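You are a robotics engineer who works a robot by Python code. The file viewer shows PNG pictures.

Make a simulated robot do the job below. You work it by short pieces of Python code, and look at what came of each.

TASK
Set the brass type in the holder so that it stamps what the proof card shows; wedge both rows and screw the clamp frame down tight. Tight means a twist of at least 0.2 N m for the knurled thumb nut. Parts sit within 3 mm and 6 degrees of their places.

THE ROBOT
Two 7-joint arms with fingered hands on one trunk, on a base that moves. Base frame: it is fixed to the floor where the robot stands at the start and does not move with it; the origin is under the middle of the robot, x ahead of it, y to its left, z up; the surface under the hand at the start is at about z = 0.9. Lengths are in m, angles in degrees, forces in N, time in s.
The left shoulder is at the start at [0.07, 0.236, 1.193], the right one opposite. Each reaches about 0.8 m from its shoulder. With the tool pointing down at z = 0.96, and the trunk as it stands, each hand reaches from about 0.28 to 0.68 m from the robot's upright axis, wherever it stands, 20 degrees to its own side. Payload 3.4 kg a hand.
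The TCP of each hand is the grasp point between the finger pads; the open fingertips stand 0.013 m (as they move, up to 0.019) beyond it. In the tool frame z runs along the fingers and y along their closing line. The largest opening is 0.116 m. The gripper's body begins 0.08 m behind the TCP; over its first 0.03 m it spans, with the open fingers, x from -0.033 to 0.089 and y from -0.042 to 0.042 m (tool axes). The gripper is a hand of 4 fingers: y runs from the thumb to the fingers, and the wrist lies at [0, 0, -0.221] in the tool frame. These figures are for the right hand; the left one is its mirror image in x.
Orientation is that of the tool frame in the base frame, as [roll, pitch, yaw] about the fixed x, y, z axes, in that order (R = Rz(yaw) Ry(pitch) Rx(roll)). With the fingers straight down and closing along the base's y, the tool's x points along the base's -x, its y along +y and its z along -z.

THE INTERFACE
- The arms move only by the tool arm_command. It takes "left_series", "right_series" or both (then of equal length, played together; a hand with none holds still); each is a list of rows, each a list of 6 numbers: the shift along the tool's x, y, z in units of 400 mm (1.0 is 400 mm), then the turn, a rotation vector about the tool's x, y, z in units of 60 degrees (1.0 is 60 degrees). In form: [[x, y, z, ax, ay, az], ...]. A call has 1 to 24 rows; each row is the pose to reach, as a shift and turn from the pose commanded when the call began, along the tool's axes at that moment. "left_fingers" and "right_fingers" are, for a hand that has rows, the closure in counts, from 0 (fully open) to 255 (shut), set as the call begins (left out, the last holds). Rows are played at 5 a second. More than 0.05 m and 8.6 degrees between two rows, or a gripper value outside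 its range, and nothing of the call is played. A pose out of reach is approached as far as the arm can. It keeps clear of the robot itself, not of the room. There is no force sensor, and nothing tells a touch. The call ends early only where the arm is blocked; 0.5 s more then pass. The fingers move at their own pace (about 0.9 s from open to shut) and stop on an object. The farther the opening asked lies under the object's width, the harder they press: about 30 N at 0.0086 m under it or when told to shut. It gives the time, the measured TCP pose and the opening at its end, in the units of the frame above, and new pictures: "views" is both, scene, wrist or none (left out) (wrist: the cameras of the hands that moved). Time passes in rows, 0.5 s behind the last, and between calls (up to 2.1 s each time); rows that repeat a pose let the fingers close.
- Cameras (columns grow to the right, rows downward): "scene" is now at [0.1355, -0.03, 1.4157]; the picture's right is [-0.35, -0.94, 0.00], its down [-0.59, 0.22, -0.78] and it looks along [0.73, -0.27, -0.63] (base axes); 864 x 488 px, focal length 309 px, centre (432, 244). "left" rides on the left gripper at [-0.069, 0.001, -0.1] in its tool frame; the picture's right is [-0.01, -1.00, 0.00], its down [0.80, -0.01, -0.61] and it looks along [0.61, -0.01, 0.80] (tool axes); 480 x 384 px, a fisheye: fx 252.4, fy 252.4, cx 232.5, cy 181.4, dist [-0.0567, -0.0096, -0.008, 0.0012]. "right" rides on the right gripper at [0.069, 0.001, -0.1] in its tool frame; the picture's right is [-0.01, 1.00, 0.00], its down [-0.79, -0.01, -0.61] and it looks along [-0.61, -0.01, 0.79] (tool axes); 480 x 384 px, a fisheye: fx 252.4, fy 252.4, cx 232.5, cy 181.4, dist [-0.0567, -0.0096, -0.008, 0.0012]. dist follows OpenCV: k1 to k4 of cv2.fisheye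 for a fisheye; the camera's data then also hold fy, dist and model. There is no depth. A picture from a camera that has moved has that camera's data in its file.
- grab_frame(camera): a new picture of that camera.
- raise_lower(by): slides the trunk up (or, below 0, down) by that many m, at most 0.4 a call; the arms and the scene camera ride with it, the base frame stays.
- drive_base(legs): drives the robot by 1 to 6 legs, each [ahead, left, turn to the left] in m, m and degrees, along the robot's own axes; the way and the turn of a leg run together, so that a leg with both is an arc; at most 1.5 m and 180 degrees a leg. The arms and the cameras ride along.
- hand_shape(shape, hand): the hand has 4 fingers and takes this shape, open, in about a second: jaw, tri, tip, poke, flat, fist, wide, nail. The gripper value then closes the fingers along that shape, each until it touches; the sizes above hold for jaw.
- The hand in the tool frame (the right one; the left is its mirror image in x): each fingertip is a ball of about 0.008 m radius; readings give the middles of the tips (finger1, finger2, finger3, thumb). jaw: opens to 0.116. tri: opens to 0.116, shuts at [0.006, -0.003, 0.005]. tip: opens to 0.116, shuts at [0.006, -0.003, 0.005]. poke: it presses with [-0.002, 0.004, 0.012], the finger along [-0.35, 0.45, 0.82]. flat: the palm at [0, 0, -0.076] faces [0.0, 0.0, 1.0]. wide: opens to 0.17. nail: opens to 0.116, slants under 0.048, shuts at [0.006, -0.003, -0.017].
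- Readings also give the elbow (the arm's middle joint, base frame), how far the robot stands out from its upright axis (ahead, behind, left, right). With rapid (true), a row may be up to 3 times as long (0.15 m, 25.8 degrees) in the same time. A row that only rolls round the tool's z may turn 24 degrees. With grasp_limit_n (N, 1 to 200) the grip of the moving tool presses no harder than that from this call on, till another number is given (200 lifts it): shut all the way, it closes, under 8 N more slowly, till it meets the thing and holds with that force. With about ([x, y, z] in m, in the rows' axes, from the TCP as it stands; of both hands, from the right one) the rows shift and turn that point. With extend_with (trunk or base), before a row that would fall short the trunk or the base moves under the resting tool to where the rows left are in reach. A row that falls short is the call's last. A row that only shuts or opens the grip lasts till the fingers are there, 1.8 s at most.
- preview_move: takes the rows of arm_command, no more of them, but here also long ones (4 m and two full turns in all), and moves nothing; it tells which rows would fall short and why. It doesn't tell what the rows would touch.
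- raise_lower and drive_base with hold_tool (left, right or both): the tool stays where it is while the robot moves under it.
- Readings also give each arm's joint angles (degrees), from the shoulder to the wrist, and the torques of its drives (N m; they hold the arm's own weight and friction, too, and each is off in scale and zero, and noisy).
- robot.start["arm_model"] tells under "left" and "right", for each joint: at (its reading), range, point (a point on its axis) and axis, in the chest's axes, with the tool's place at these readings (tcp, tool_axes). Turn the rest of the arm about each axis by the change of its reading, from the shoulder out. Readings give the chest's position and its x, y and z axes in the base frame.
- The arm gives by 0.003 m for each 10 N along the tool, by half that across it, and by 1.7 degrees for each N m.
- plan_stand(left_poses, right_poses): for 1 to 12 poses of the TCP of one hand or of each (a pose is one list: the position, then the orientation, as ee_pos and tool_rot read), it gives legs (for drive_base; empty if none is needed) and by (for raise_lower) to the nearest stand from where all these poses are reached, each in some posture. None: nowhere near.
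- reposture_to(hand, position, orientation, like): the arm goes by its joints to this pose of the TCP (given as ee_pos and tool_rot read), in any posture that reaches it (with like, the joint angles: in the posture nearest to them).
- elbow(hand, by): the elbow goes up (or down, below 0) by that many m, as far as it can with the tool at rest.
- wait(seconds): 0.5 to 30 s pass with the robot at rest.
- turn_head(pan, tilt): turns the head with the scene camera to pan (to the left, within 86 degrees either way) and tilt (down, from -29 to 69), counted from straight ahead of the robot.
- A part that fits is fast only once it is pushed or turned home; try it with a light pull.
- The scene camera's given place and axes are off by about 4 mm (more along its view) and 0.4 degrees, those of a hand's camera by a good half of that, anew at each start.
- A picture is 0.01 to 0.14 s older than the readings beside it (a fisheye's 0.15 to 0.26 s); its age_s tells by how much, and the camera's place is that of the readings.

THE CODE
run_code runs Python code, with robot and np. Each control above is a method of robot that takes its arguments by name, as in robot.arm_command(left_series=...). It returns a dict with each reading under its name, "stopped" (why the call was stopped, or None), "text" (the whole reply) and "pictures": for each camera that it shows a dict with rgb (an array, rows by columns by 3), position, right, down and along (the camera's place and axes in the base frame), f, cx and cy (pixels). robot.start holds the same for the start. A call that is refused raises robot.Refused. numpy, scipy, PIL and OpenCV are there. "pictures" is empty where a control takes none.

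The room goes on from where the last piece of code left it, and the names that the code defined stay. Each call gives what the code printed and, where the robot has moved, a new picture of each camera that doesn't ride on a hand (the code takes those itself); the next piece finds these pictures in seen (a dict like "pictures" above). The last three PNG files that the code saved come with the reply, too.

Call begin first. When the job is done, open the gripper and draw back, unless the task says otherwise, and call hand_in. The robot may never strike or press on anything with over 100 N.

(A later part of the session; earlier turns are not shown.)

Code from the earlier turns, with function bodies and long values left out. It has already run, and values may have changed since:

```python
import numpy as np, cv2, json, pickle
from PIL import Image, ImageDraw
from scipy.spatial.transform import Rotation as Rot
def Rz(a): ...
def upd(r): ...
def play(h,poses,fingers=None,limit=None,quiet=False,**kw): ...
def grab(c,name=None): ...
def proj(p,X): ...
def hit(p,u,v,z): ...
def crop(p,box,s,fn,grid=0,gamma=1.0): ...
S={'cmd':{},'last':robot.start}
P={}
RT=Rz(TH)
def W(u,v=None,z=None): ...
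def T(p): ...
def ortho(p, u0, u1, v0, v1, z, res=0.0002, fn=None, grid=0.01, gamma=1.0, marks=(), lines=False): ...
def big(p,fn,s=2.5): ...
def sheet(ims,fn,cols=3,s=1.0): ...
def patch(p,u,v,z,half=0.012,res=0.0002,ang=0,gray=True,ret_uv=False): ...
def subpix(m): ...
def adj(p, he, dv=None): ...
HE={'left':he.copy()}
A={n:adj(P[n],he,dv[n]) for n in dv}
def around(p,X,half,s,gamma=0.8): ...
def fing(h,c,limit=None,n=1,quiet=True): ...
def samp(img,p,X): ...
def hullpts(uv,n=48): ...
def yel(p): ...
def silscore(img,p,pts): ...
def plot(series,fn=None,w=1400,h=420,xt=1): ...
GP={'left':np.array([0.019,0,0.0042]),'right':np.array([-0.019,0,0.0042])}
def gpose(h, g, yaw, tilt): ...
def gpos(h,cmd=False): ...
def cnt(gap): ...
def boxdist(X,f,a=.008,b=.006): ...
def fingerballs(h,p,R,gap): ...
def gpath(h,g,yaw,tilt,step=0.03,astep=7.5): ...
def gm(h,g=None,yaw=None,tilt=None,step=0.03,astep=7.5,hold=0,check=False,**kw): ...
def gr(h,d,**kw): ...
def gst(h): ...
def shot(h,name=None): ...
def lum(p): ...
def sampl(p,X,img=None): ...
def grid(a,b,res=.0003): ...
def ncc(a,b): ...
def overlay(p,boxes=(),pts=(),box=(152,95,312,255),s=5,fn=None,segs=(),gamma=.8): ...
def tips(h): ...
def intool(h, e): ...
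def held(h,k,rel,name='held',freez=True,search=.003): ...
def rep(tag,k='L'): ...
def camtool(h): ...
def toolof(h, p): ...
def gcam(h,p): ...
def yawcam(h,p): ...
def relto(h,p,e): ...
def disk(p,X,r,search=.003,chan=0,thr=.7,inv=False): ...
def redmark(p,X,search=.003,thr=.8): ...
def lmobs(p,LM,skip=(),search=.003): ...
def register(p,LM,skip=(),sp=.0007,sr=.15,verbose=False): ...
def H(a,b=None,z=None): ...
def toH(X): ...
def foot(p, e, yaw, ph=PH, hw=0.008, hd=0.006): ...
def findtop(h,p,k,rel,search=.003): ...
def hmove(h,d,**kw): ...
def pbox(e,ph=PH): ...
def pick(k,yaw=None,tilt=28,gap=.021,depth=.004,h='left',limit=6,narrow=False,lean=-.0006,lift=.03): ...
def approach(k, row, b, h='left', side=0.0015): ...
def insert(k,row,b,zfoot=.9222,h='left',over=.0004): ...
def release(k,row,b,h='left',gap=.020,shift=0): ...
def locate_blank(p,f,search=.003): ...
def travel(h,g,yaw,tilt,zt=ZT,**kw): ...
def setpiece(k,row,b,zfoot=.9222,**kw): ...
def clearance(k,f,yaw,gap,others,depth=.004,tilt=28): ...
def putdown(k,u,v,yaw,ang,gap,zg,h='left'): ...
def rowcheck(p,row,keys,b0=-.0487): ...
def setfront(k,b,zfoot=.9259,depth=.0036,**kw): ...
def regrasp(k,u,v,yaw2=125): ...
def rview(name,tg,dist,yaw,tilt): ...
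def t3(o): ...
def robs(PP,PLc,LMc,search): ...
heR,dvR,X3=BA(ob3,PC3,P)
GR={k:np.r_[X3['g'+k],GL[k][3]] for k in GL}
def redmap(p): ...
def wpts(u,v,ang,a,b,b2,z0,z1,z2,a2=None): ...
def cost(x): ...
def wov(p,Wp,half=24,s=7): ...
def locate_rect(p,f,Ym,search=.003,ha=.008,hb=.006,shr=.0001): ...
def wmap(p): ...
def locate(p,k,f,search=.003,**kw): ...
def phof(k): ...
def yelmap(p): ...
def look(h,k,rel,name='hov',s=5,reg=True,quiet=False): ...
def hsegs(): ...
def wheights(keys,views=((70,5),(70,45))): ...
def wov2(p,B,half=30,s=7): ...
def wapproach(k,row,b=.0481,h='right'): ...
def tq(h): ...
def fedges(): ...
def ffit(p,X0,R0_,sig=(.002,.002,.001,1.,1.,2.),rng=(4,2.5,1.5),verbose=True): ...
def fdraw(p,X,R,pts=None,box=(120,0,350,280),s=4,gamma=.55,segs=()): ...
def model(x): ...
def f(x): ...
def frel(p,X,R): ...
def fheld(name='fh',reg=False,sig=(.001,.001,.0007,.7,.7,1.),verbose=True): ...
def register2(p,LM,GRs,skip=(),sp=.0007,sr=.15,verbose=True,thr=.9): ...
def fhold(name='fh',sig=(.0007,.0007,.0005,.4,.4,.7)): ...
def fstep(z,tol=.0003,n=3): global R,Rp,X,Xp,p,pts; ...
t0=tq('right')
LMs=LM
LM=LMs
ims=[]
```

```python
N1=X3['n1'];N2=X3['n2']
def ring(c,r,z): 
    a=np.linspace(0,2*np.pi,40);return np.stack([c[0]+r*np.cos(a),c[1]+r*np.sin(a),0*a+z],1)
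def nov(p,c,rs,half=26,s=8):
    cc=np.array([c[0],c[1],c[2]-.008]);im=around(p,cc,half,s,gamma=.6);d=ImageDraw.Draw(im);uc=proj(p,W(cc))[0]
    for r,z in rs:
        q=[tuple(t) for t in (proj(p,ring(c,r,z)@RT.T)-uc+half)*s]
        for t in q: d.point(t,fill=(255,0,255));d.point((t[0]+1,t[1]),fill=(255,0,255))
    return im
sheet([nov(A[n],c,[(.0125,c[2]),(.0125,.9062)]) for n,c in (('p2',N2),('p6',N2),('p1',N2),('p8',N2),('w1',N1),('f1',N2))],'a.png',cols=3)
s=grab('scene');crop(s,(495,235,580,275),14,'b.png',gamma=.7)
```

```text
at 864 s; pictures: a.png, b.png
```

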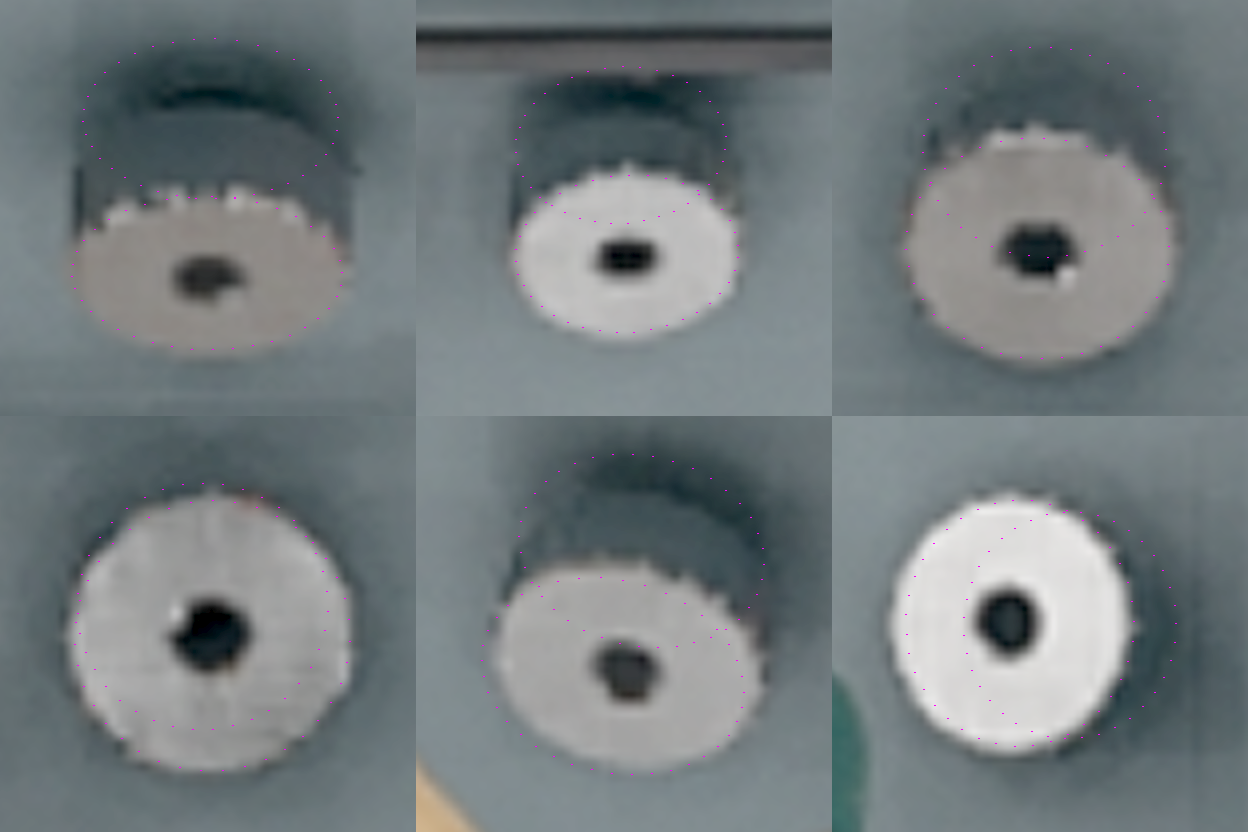

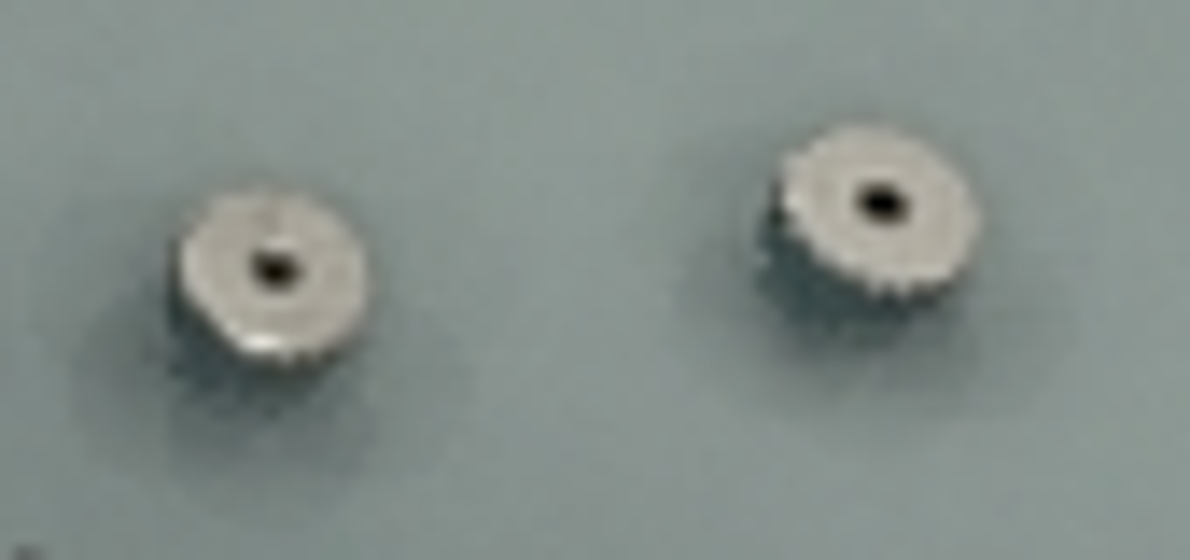

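```python
lib19=r'''
NH=.0184
def nutloc(p,X,search=.004):
    res=.0002;n=72;a=np.arange(-n,n+1)*res;r=np.hypot(*np.meshgrid(a,a))
    tm=(np.clip((r-.0033)/.001+.5,0,1)*(.35+.65*np.clip((.013-r)/.001+.5,0,1))).astype(np.float32)
    mask=((r<.006)|((r>.011)&(r<.0144))).astype(np.float32)
    im=patch(p,*X,half=n*res+search,res=res,gray=False).astype(np.float32)[...,0].copy()
    m=cv2.matchTemplate(im,tm,cv2.TM_CCOEFF_NORMED,mask=mask);s=subpix(np.nan_to_num(m))
    if s is None: return np.array(X),0
    c=(m.shape[0]-1)/2
    return np.array([X[0]-(s[0]-c)*res,X[1]-(s[1]-c)*res,X[2]]),s[2]
def ring(c,r,z,n=40):
    a=np.linspace(0,2*np.pi,n);return np.stack([c[0]+r*np.cos(a),c[1]+r*np.sin(a),0*a+z],1)
def ndraw(p,c,stud=None,box=(172,135,292,255),s=4):
    im=crop(p,box,s,None,gamma=.75);d=ImageDraw.Draw(im)
    tr=lambda Q:[tuple(q) for q in (proj(p,np.array(Q)@RT.T)-[box[0]-.5,box[1]-.5])*s]
    for r in(.013,.0033): d.line(tr(ring(c,r,c[2])),fill=(255,0,255))
    if stud is not None: d.line(tr(ring(stud,.0033,c[2])),fill=(0,255,0))
    return im
def nrel(h,p,c): return np.round(Rz(yawcam(h,p)).T@(c-gcam(h,p))*1e3,2)
def nheld(h,rl,name='nh',reg=True,verbose=True):
    p=shot(h,name)
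    if reg: p=register2(p,LM,GR,skip=('stL','stR'),verbose=False);A[name]=p
    c,sc=nutloc(p,gcam(h,p)+Rz(yawcam(h,p))@np.array(rl)/1e3,.003)
    return p,c,sc
def npick(h,c0,yaw,tilt=25,depth=.005,limit=10,lean=-.0007):
    travel(h,c0+[0,0,.016],yaw,tilt,zt=.99,fingers=cnt(.033));upd(robot.wait(seconds=.6))
    p=shot(h,'pre');c,sc=nutloc(p,c0);g=gcam(h,p);print('hover off',np.round((c-c0)*1e3,1),'%.2f'%sc);assert sc>.7
    d=Rz(yaw)@[1,0,0];dz=c0[2]-depth-(2*S['g'][h][0][2]+g[2]+gpos(h)[2])/4
    gr(h,[c[0]-lean*d[0]-g[0],c[1]-lean*d[1]-g[1],0],quiet=True);gr(h,[0,0,dz],step=.006,hold=2,quiet=True)
    for i in range(3):
        p=shot(h,'pre2');g=gcam(h,p);c,sc=nutloc(p,np.r_[c[:2],g[2]+depth]);rl=nrel(h,p,c);print('  low',rl,'%.2f'%sc);assert sc>.7
        if abs(rl[1])<.4 and abs(rl[0]-lean*1e3)<.45: break
        if i<2: gr(h,[.8*(c[0]-lean*d[0]-g[0]),.8*(c[1]-lean*d[1]-g[1]),0],hold=2,quiet=True)
    ims=[ndraw(p,c)]
    fing(h,255,limit=limit,n=5,quiet=False)
    p,c,sc=nheld(h,rl,reg=False);rl=nrel(h,p,c);print('  shut',rl,'%.2f'%sc);ims.append(ndraw(p,c))
    gr(h,[0,0,.006],step=.003,quiet=True);gr(h,[0,0,.024],step=.01,hold=2,quiet=True)
    p,c,sc=nheld(h,rl,reg=False);rl=nrel(h,p,c);print('  lifted',rl,'%.2f'%sc);ims.append(ndraw(p,c))
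    sheet(ims,'a.png',cols=3);return rl
'''
open('lib19.py','w').write(lib19);exec(lib19)
upd(robot.hand_shape(shape='tip',hand='right'))
rl=npick('right',N2.copy(),90)
```

```text
hover off [ 0.  -0.3  0. ] 0.84
  low [-1.84  0.33  5.  ] 0.86
  low [-1.74  0.45  5.  ] 0.85
  low [-0.62 -0.5   5.  ] 0.86
255 0.0073 [[19.4, 4.9, 2.7], [-18.8, 18.9, 4.1], [-19.3, -17.7, 3.2], [19.2, -5.7, 3.6]]
  shut [-0.97 -0.49  5.  ] 0.81
  lifted [-1.09 -0.42  5.  ] 0.61
at 880 s; pictures: scene, a.png
```

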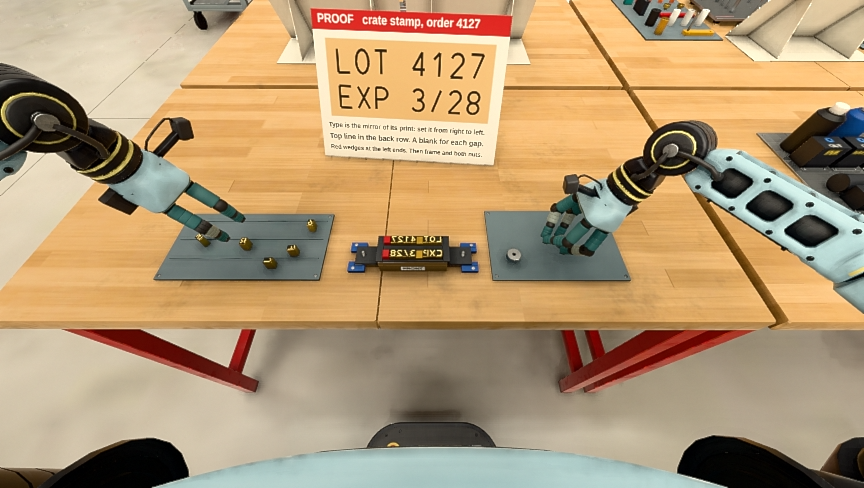

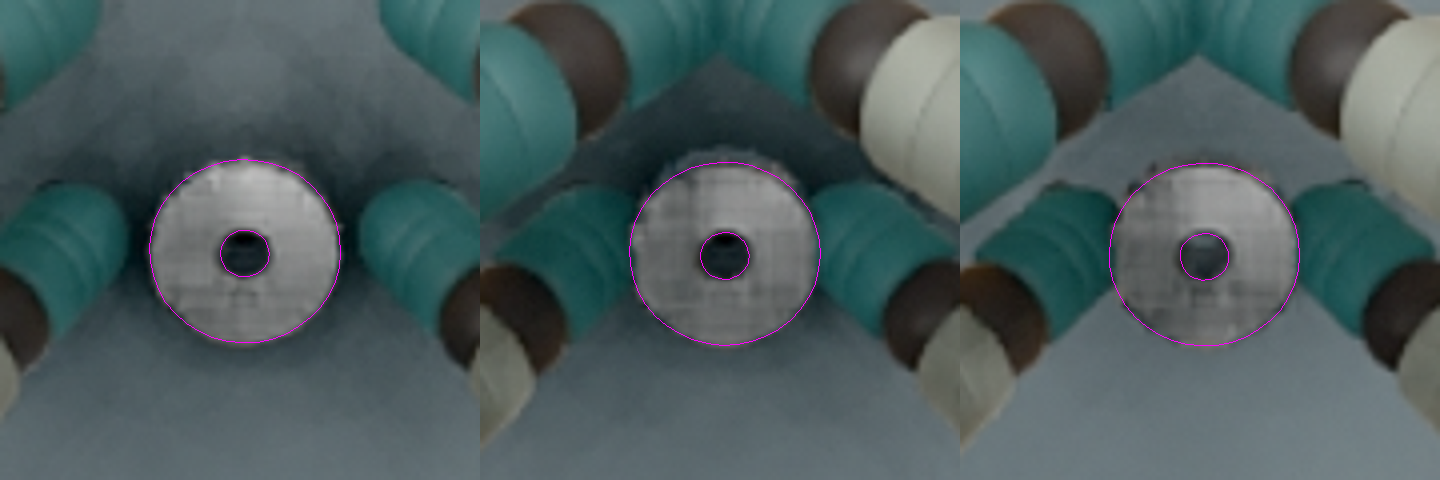

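```python
STUD={}
for k,n in (('stL','g3'),('stR','g2')):
    m=disk(A[n],LM[k],.002,thr=.7);STUD[k]=T(hit(A[n],*m[0],LM[k][2]));print(k,STUD[k]*1e3,LM[k]*1e3)
def nalign(h,st,rl,ztop,n=5,tol=.0003):
    for i in range(n):
        p,c,sc=nheld(h,rl);d=np.r_[st[:2]-c[:2],ztop-c[2]]
        print('  nut-stud',np.round(-d*1e3,2),'rel',nrel(h,p,c),'%.2f'%sc)
        assert sc>.5 and np.abs(d[:2]).max()<.005
        if np.abs(d[:2]).max()<tol and abs(d[2])<.001: break
        if i<n-1: gr(h,d*(1 if i==0 else .7),step=.004,hold=2,quiet=True)
    return p,c
st=STUD['stL'];yaw=130
g=np.r_[st[:2],.955]-Rz(yaw)@np.array(rl)/1e3
travel('right',g,yaw,25,zt=.99);gst('right')
p,c=nalign('right',st,rl,.9468)
ndraw(p,c,st,s=6).save('a.png');big(p,'b.png',2)
```

```text
stL [567.5083 128.9271 924.7805] [567.3706 128.8036 924.7805]
stR [566.1806 -63.0129 925.2756] [566.2429 -62.9889 925.2756]
right t=889 g [566.5 129.5 950. ] yaw 130.0 tilt 25.0 err [ 0.9 -1.6 -0.3] [-0.1 -0.1  0.3] gap 7.3 q [  74   -4  -76   62  -89   86 -157]
  nut-stud [-1.58  0.04  7.62] rel [-0.65 -0.4   5.  ] 0.65
  nut-stud [-0.08 -0.51  0.51] rel [-0.82 -0.47  5.  ] 0.68
  nut-stud [-0.38 -0.21 -0.56] rel [-0.48 -0.47  5.  ] 0.56
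  nut-stud [ 0.74 -0.26 -0.55] rel [-0.63 -0.45  5.  ] 0.60
  nut-stud [-0.03  0.51 -0.19] rel [-0.32 -0.48  5.  ] 0.55
at 900 s; pictures: scene, a.png, b.png
```

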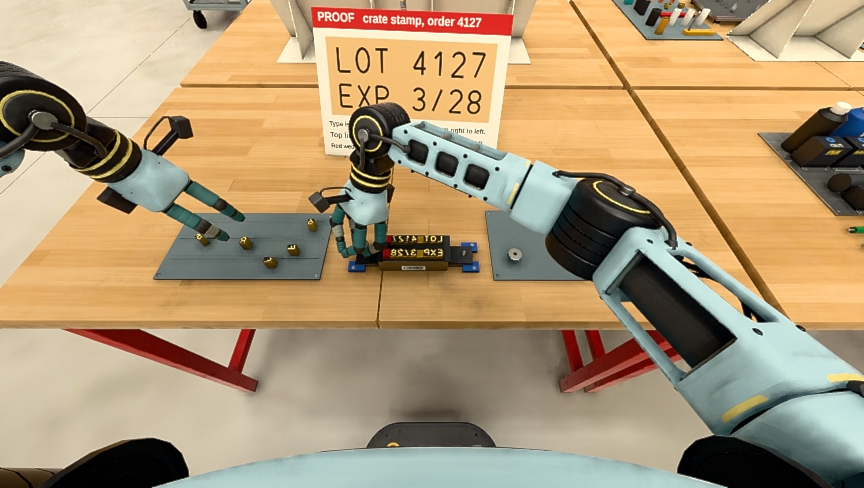

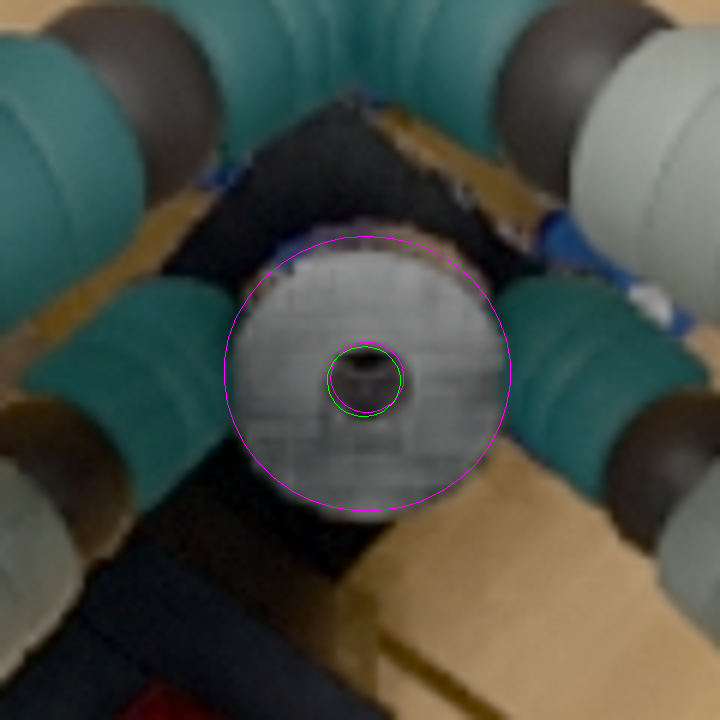

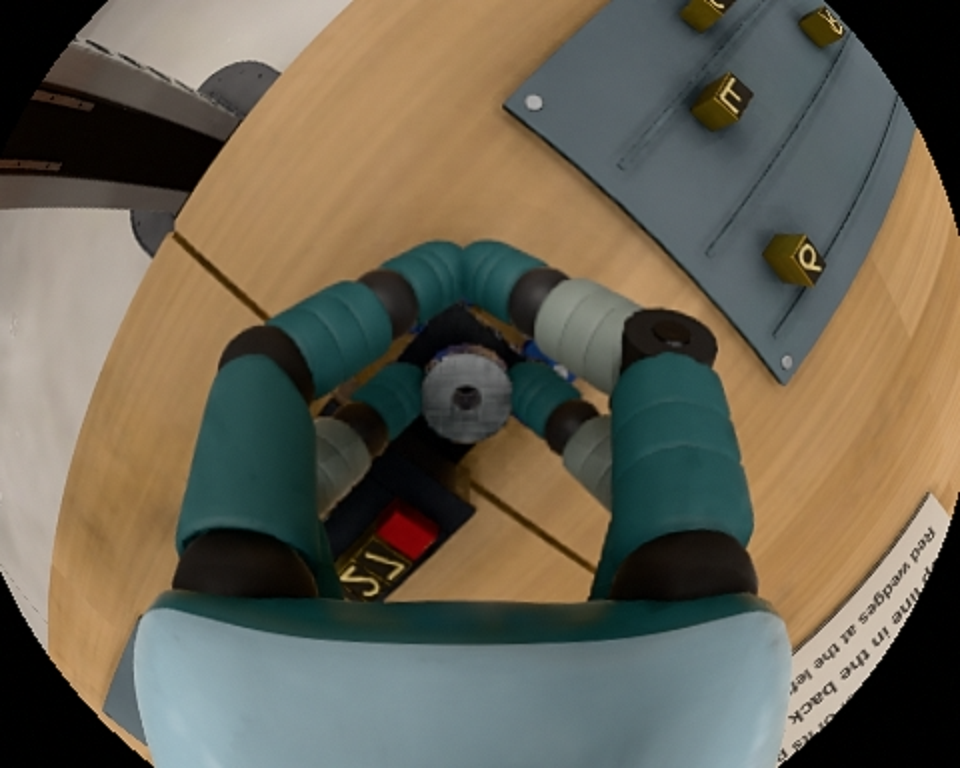

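```python
lib20=r'''
AM=robot.start['arm_model']
def jac(h,r=None):
    r=r or S['last'];m=AM[h];q=np.radians(np.array(r[h+'_joint angles'])-m['at'])
    R=np.eye(3);t=np.zeros(3);ax=[];pt=[]
    for i in range(7):
        a=np.array(m['axis'][i]);c=np.array(m['point'][i]);ax.append(R@a);pt.append(R@c+t)
        Ri=Rot.from_rotvec(a/np.linalg.norm(a)*q[i]).as_matrix();t=R@(c-Ri@c)+t;R=R@Ri
    tcp=R@np.array(m['tcp'])+t;Rt=R@np.array(m['tool_axes']).T
    g=tcp+Rt@GP[h];C=RT.T@np.array(r['chest axes']).T
    return np.array([np.r_[C@np.cross(a,g-c),C@a] for a,c in zip(ax,pt)])
TSIG=np.array([.35,.35,.3,.3,.08,.08,.03])
def wrench(h,t0):
    # what the tool exerts, table frame, about the grip point; side moments are taken as small
    J=jac(h);d=tq(h)-t0
    Aw=np.vstack([J/TSIG[:,None],np.diag([0,0,0,1/.05,1/.05,0])[3:5]]);b=np.r_[d/TSIG,0,0]
    return np.linalg.lstsq(Aw,b,rcond=None)[0]
def wr(h,t0):
    w=wrench(h,t0);return 'F %s Mz %.3f dq7 %.2f'%(np.round(w[:3],1),w[5],(tq(h)-t0)[6])
'''
open('lib20.py','w').write(lib20);exec(lib20)
rl=np.array([-1.05,-.45,5.])
def nrigid(h,name='nh'):
    p=register2(shot(h,name),LM,GR,skip=('stL','stR'),verbose=False);A[name]=p
    return p,gcam(h,p)+Rz(yawcam(h,p))@rl/1e3
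p,c=nrigid('right');print((c-st)*1e3)
gr('right',[0,0,-.001],hold=2,quiet=True);t0=tq('right')
for i in range(8):
    gr('right',[0,0,-.0015],step=.001,hold=2,quiet=True)
    p,c=nrigid('right');w=wrench('right',t0)
    print('cmd top %.1f'%(S['g']['right'][0][2]*1e3+5),'nut-stud',np.round((c-st)*1e3,1),'ee top %.1f'%(gpos('right')[2]*1e3+5),wr('right',t0))
    if w[2]<-3: break
c2,sc=nutloc(p,c);print(nrel('right',p,c2))
ndraw(p,c,st,s=6).save('a.png')
```

```text
[ 0.3146 -0.0169 21.9203]
cmd top 945.3 nut-stud [ 0.7  0.3 20. ] ee top 945.4 F [-0.2 -0.  -0.4] Mz -0.029 dq7 0.03
cmd top 943.8 nut-stud [ 0.2  0.2 18.9] ee top 944.0 F [-0.   0.5 -0.7] Mz 0.009 dq7 -0.01
cmd top 942.3 nut-stud [ 0.4 -0.4 16.9] ee top 942.3 F [-0.3  0.5 -0.8] Mz -0.040 dq7 0.04
cmd top 940.8 nut-stud [ 0.1  0.1 15.8] ee top 939.6 F [-0.1  0.1 -0.8] Mz -0.049 dq7 0.04
cmd top 939.3 nut-stud [-0.2  0.4 14.3] ee top 939.0 F [-0.2  0.5 -1. ] Mz -0.000 dq7 0.00
cmd top 937.8 nut-stud [ 0.3  0.3 12.3] ee top 936.7 F [-0.   0.8 -0.8] Mz -0.038 dq7 0.03
cmd top 936.3 nut-stud [-0.4  0.5 11.2] ee top 934.7 F [-0.1  1.7 -0.3] Mz 0.025 dq7 -0.04
cmd top 934.8 nut-stud [-0.2  0.3 10.1] ee top 934.2 F [-0.6  0.9 -1.5] Mz 0.035 dq7 -0.03
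[-1.21 -0.5   5.  ]
at 926 s; pictures: scene, a.png
```

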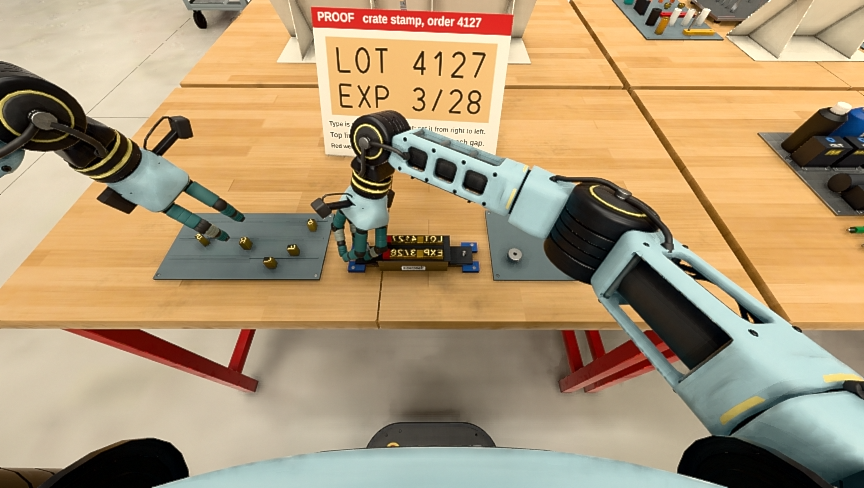

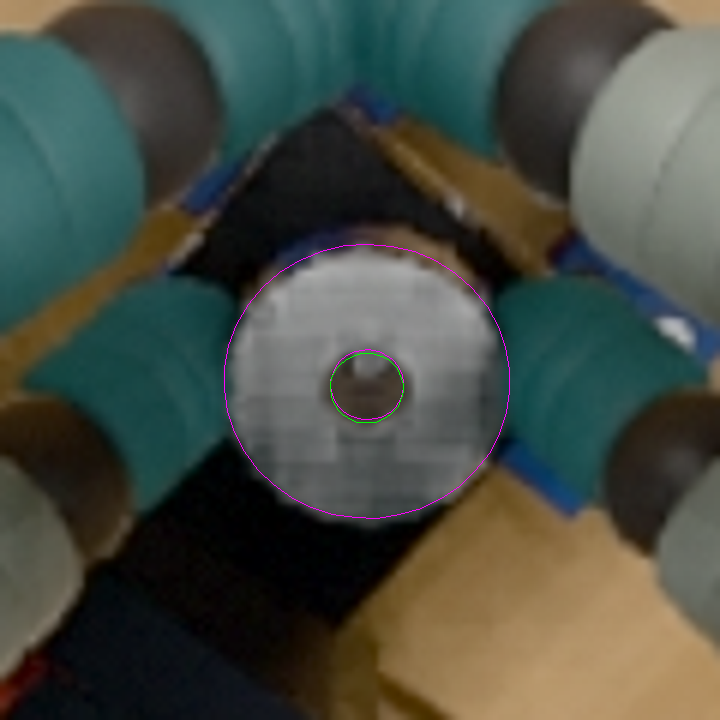

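```python
for i in range(5):
    gr('right',[0,0,-.001],step=.001,hold=2,quiet=True)
    p,c=nrigid('right');w=wrench('right',t0)
    print('cmd top %.1f'%(S['g']['right'][0][2]*1e3+5),'nut-stud',np.round((c-st)*1e3,1),'ee top %.1f'%(gpos('right')[2]*1e3+5),wr('right',t0))
    if w[2]<-3.5: break
c2,sc=nutloc(p,c);print(nrel('right',p,c2))
ndraw(p,c,st,s=6).save('a.png')
t,Rt=toolof('right',p);B,rad=fingerballs('right',t,Rt,.0205);Bh=toH(B)
print(np.c_[Bh*1e3,(np.hypot(np.maximum(Bh[:,1]-.0675,0),np.maximum(Bh[:,2]-.9395,0))-rad)*1e3].round(1)[10:])
```

```text
cmd top 933.8 nut-stud [0.1 0.2 9.4] ee top 934.6 F [ 0.2  0.5 -4.1] Mz 0.017 dq7 -0.02
[-1.24 -0.36  5.  ]
[[ 12.8 108.8 929.2  33.3]
 [ 16.7 109.4 933.7  33.4]
 [ 20.6 110.1 938.2  33.6]
 [ 25.9 111.  944.1  34.2]
 [ 32.4 112.1 951.6  35.2]
 [-14.9  85.  929.2   9.5]
 [-16.2  81.2 933.7   5.2]
 [-17.4  77.4 938.1   0.9]
 [-19.1  72.3 944.1  -2.9]
 [-21.2  66.  951.5   1. ]]
at 928 s; pictures: scene, a.png
```

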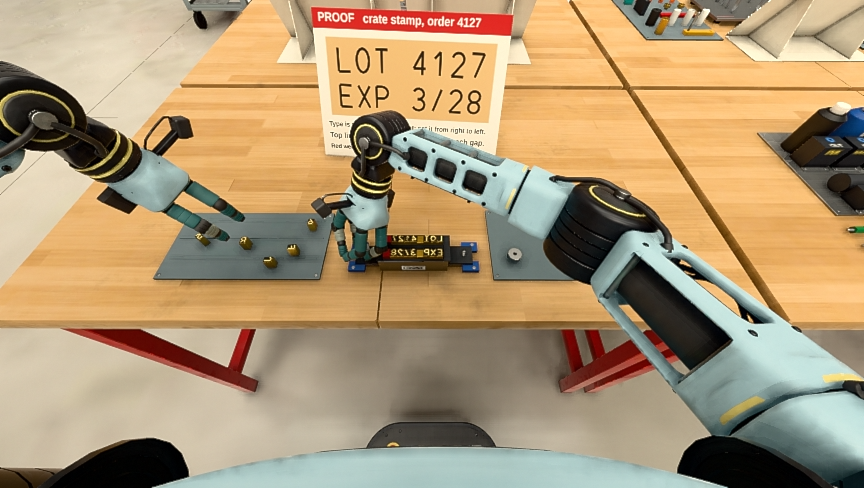

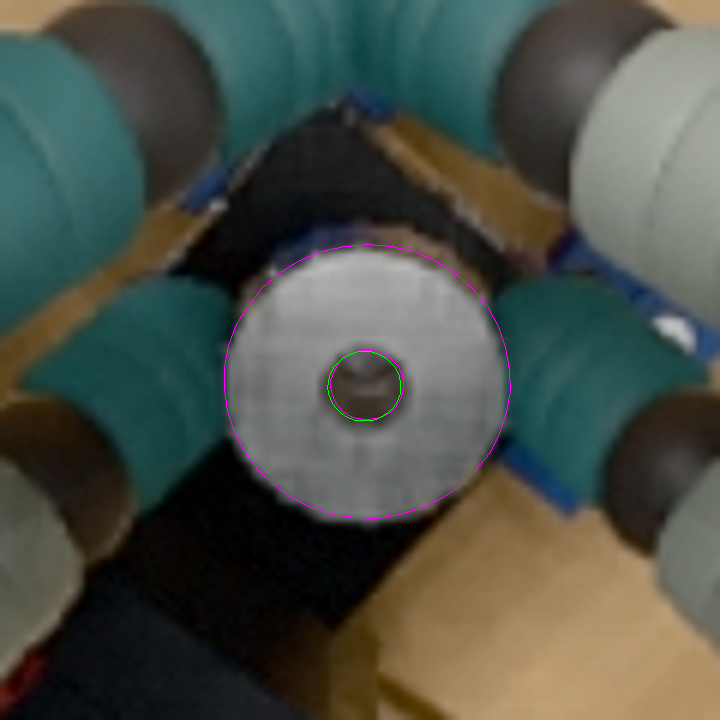

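```python
lib21=r'''
def turn(h,yaw1,dz=0,da=4.,hold=2,off=None,tilt=None,**kw):
    # turn about the upright axis through the nut; off: the nut from the grip point (lean, side), m
    g0,y0,t0=S['g'][h];off=np.r_[rl[:2]/1e3,0] if off is None else np.r_[off,0]
    c=g0+Rz(y0)@off;n=max(1,int(np.ceil(abs(yaw1-y0)/da)));t1=t0 if tilt is None else tilt
    n=max(n,int(np.ceil(abs(t1-t0)/5)))
    gs=[(c-Rz(y0+(yaw1-y0)*i/n)@off+[0,0,dz*i/n],y0+(yaw1-y0)*i/n,t0+(t1-t0)*i/n) for i in range(1,n+1)]
    ps=[gpose(h,*g) for g in gs]
    r=play(h,ps+[ps[-1]]*hold,quiet=True,**kw);S['g'][h]=gs[-1]
    if r['stopped']: raise RuntimeError('stopped')
    return r
'''
open('lib21.py','w').write(lib21);exec(lib21)
for y in (110,90):
    turn('right',y);p,c=nrigid('right');c2,sc=nutloc(p,c)
    print(y,'nut-stud',np.round((c-st)*1e3,1),'ee top %.1f'%(gpos('right')[2]*1e3+5),wr('right',t0),nrel('right',p,c2),tq('right'),'yaw %.1f'%yawcam('right',p))
ndraw(p,c,st,s=6).save('a.png')
```

```text
few landmarks ['TB', 'TF']
110 nut-stud [-0.5  0.3 10.4] ee top 933.1 F [-0.4  0.4 -3.1] Mz -0.108 dq7 0.10 [-1.41 -0.54  5.  ] [10.87 -0.96  4.82  2.31  0.25 -0.03  0.11] yaw 109.9
90 nut-stud [-0.3  0.3  9.5] ee top 933.9 F [ 0.9  1.8 -3.7] Mz -0.112 dq7 0.08 [-1.57 -0.7   5.  ] [10.64 -0.97  5.13  2.31  0.08 -0.29  0.09] yaw 90.4
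at 935 s; pictures: scene, a.png
```

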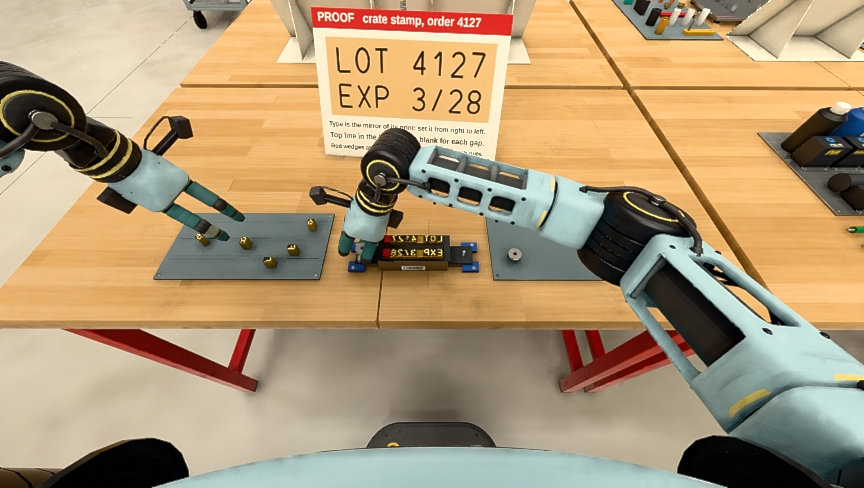

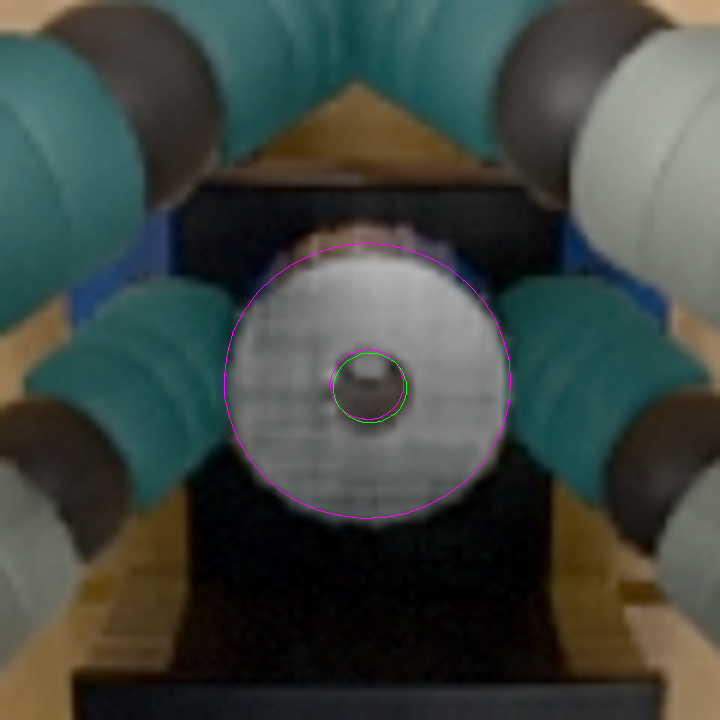

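```python
turn('right',54);print(wr('right',t0),tq('right'))
def nopen(h): return fing(h,cnt(.032),n=3)
def ncenter(h,st,ztop,lean=-.0009):
    p=register2(shot(h,'nh'),LM,GR,skip=('stL','stR'),verbose=False);A['nh']=p
    g=gcam(h,p);c,sc=nutloc(p,np.r_[st[:2],ztop],.003)
    print('   open: stud rel',nrel(h,p,np.r_[st[:2],ztop]),'nut rel',nrel(h,p,c),'%.2f'%sc)
    return p,c
nopen('right');gr('right',[0,0,.0005],quiet=True)
turn('right',90,tilt=6,da=6);p,c=ncenter('right',st,.9343);i1=ndraw(p,c,st,box=(172,150,292,270))
turn('right',131,da=6);p,c=ncenter('right',st,.9343);gst('right')
sheet([i1,ndraw(p,c,st,box=(172,150,292,270))],'a.png',cols=2)
```

```text
F [ 2.3  2.8 -3.4] Mz -0.098 dq7 0.07 [10.84 -2.19  5.64  1.77 -0.13 -0.41  0.08]
   open: stud rel [-1.23 -0.24  6.17] nut rel [-2.06 -0.28  6.17] 0.86
   open: stud rel [-0.79 -1.18  5.62] nut rel [-1.8  -0.95  5.62] 0.77
right t=945 g [567.9 130.1 929.3] yaw 131.0 tilt 6.0 err [-0.3 -0.6  1. ] [-0.2 -0.1  0.1] gap 32.6 q [  78  -11  -86   61  -99   87 -149]
at 945 s; pictures: scene, a.png
```

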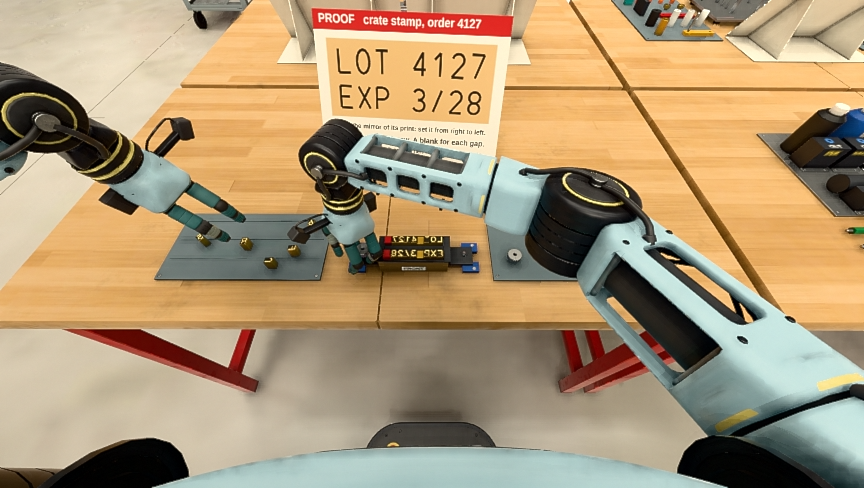

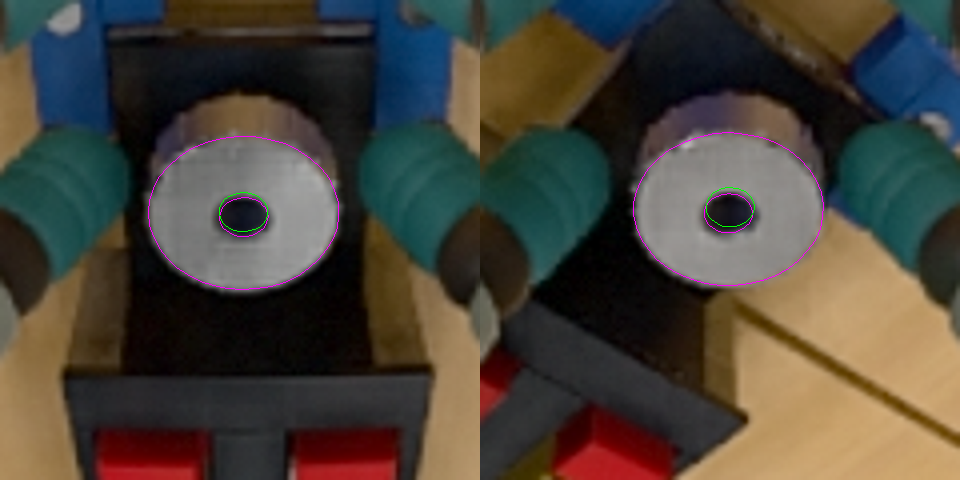

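```python
gr('right',Rz(131)@[-.0004,-.0005,.0004],quiet=True);rl=np.array([-.5,-.4,5.])
YS=[110,90,70,49];BASE={}
for y in YS: turn('right',y);BASE[y]=tq('right')
print(BASE)
def nutz(h,st,z0):
    p=register2(shot(h,'nh'),LM,GR,skip=('stL','stR'),verbose=False);A['nh']=p
    z=z0
    for i in range(2):
        c,sc=nutloc(p,np.r_[st[:2],z],.003);o=T(p['position']);d=c-o
        s=((st[:2]-o[:2])@d[:2])/(d[:2]@d[:2]);z=o[2]+s*d[2]
    return z,nrel(h,p,np.r_[st[:2],z]),sc
def stroke(h,st,y0,YS,limit=10,press=.0006,dz=-.00025,stop=.15):
    g=S['g'][h]
    ym=YS[1]
    turn(h,ym,da=7);z,r,sc=nutz(h,st,S.get('nz',.935));S['nz']=z
    print('nut top %.1f'%(z*1e3),'stud rel',r,'%.2f'%sc)
    turn(h,y0,da=7,hold=1)
    fing(h,255,limit=limit,n=4)
    if press: gr(h,[0,0,-press],quiet=True)
    tight=False
    for y in YS:
        turn(h,y,dz=dz/len(YS));w=wrench(h,BASE[y]);print('   ',y,wr(h,BASE[y]))
        if w[5]<-stop and abs((tq(h)-BASE[y])[6])>stop*.8: tight=True;break
    if not tight:
        nopen(h)
        if press: gr(h,[0,0,press],quiet=True)
    return tight
for i in range(3):
    if stroke('right',st,131,YS): print('TIGHT');break
```

```text
{110: array([12.27, -0.77,  5.16,  1.64, -0.06, -0.09,  0.05]), 90: array([12.42, -1.71,  5.3 ,  1.23, -0.06, -0.08,  0.04]), 70: array([11.55, -1.64,  5.01,  1.23, -0.09, -0.15, -0.01]), 49: array([11.77, -1.86,  5.37,  1.65, -0.13, -0.02,  0.03])}
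nut top 935.7 stud rel [-0.78 -0.36  6.36] 0.84
    110 F [-0.7 -2.2 -0.9] Mz -0.013 dq7 0.04
    90 F [-0.8 -3.1 -2.2] Mz -0.023 dq7 0.04
    70 F [-1.2 -2.4  0. ] Mz -0.063 dq7 0.07
    49 F [-2.1 -1.  -0.8] Mz -0.030 dq7 0.05
nut top 935.0 stud rel [-1.27 -0.69  6.54] 0.78
    110 F [-0.4 -0.4 -0.1] Mz -0.012 dq7 0.02
    90 F [0.3 0.4 0.3] Mz 0.014 dq7 -0.02
    70 F [-1.1  0.3 -0.2] Mz -0.037 dq7 0.06
    49 F [-0.9  1.4  1.2] Mz -0.061 dq7 0.09
nut top 935.2 stud rel [-1.03 -0.33  7.02] 0.84
    110 F [-2.3 -0.3  0.1] Mz -0.009 dq7 0.05
    90 F [-1.3  0.7 -0.5] Mz -0.026 dq7 0.05
    70 F [-0.3  1.2  0.2] Mz -0.027 dq7 0.04
    49 F [-0.6  1.7  0.6] Mz -0.050 dq7 0.08
at 1000 s; pictures: scene
```

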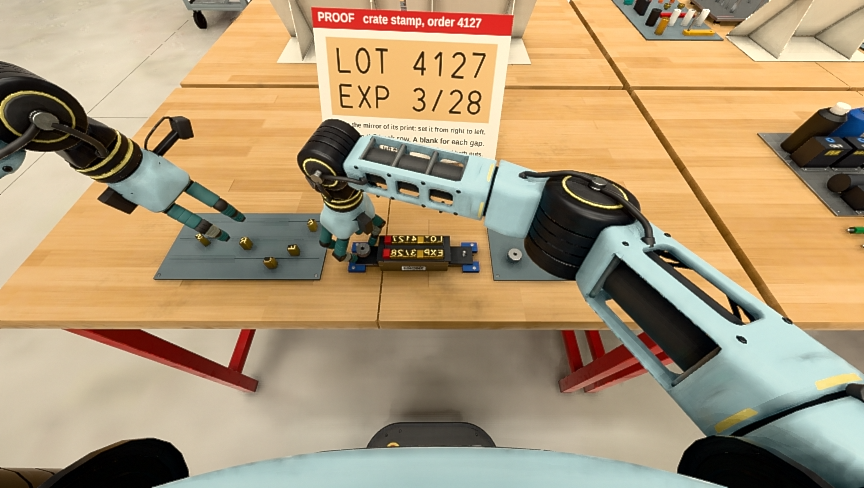

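```python
import inspect
import dis
import subprocess
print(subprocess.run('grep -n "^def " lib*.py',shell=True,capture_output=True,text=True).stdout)
```

```text
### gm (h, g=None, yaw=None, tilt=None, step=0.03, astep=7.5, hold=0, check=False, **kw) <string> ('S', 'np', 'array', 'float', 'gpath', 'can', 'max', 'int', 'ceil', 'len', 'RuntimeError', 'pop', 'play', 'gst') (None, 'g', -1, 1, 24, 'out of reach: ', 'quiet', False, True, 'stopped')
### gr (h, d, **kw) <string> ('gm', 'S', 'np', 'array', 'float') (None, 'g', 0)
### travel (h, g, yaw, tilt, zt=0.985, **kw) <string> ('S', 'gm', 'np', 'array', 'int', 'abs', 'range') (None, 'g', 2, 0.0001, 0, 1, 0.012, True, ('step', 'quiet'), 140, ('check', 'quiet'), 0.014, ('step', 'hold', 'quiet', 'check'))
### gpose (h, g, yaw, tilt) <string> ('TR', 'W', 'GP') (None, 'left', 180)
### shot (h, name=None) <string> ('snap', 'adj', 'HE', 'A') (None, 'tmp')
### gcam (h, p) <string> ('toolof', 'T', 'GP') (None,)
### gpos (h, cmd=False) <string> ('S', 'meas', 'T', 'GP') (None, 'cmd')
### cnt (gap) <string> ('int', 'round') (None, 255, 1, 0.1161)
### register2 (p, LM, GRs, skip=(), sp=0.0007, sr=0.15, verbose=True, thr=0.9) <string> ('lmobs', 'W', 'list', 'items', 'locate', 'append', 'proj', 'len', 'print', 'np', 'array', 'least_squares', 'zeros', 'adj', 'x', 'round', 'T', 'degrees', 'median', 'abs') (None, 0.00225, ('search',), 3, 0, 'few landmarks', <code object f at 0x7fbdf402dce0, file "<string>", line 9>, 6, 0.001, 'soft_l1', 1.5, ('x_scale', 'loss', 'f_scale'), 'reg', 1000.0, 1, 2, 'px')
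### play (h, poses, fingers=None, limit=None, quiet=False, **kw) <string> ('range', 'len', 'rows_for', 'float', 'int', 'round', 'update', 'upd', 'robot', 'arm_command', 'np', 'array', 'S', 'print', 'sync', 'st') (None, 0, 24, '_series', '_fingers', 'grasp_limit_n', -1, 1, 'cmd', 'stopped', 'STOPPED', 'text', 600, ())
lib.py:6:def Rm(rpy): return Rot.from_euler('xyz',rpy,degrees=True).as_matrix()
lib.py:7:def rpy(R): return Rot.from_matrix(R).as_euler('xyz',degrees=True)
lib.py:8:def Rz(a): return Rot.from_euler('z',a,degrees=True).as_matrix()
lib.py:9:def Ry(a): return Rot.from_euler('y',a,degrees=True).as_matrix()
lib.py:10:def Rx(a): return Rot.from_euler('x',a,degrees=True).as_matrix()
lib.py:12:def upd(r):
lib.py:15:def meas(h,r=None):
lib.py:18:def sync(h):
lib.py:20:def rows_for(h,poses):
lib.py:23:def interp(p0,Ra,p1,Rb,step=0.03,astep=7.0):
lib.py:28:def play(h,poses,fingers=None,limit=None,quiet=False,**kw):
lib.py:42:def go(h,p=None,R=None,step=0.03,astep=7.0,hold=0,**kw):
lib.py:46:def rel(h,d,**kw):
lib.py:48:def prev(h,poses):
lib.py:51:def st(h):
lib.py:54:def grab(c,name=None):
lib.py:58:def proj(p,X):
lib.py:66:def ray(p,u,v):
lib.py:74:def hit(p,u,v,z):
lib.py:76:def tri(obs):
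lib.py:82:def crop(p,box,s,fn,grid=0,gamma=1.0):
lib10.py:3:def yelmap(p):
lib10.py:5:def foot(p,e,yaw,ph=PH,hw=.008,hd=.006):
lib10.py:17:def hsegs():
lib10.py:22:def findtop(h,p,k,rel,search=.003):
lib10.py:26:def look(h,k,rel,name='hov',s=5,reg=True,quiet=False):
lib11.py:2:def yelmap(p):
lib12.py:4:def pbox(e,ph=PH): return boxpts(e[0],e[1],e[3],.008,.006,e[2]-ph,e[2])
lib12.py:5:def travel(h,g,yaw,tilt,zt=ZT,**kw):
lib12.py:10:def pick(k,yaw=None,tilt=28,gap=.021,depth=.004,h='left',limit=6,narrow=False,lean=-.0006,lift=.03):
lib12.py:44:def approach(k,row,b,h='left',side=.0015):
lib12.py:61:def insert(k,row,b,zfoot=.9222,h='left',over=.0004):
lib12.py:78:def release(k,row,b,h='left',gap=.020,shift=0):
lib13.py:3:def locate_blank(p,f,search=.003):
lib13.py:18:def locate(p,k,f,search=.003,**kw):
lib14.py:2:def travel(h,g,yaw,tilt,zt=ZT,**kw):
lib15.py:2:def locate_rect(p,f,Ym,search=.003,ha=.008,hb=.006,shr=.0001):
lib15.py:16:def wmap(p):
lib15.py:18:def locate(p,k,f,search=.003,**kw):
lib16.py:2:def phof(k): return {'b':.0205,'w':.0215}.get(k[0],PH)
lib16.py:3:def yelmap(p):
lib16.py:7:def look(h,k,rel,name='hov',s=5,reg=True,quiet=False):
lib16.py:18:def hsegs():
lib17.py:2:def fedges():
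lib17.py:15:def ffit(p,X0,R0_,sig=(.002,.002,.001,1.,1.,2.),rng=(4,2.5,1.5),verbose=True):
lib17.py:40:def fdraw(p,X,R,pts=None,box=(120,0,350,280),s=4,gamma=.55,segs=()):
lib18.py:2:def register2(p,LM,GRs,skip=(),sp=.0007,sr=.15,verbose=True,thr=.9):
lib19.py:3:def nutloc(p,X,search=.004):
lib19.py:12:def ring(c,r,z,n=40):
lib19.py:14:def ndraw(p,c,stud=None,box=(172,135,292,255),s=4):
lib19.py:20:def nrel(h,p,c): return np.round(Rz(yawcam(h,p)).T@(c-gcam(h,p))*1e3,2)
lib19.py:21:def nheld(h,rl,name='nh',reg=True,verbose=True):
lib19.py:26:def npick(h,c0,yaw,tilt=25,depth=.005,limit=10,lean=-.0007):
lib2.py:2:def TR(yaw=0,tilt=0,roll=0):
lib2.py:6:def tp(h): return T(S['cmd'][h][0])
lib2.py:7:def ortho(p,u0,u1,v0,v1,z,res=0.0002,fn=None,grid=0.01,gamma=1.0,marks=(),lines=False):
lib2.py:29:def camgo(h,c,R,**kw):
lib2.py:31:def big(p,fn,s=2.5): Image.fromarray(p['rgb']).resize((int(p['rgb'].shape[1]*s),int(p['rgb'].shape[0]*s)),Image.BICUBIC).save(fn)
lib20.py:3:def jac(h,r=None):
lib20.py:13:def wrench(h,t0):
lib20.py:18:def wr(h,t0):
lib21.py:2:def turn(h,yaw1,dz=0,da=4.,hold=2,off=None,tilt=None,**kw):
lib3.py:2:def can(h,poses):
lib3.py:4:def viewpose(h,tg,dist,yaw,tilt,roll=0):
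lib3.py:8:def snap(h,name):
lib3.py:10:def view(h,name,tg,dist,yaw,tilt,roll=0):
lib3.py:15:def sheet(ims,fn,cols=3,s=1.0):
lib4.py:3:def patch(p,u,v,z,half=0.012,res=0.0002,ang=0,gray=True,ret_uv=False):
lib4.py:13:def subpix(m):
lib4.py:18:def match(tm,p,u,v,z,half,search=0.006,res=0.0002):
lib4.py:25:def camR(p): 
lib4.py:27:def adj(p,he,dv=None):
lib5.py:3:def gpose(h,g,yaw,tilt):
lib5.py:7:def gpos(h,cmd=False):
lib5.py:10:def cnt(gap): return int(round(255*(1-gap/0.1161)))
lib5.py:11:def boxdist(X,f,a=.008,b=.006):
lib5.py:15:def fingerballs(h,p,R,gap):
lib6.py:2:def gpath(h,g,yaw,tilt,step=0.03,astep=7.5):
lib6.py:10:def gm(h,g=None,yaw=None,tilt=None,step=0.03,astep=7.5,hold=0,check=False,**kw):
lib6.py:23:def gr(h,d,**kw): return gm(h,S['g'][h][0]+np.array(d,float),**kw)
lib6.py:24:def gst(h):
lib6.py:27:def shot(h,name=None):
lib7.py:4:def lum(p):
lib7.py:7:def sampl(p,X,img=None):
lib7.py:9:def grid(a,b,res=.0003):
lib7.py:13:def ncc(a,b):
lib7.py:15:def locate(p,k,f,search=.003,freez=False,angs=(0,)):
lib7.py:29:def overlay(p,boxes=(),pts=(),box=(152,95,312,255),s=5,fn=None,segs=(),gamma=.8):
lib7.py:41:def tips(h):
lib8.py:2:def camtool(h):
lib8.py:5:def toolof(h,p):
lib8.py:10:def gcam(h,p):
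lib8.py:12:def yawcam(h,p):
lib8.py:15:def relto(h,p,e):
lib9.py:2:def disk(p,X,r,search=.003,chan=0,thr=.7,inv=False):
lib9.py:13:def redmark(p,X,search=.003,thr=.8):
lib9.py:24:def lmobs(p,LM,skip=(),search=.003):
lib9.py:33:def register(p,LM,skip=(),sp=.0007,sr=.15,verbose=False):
at 1000 s; pictures: none, as the robot has not moved
```

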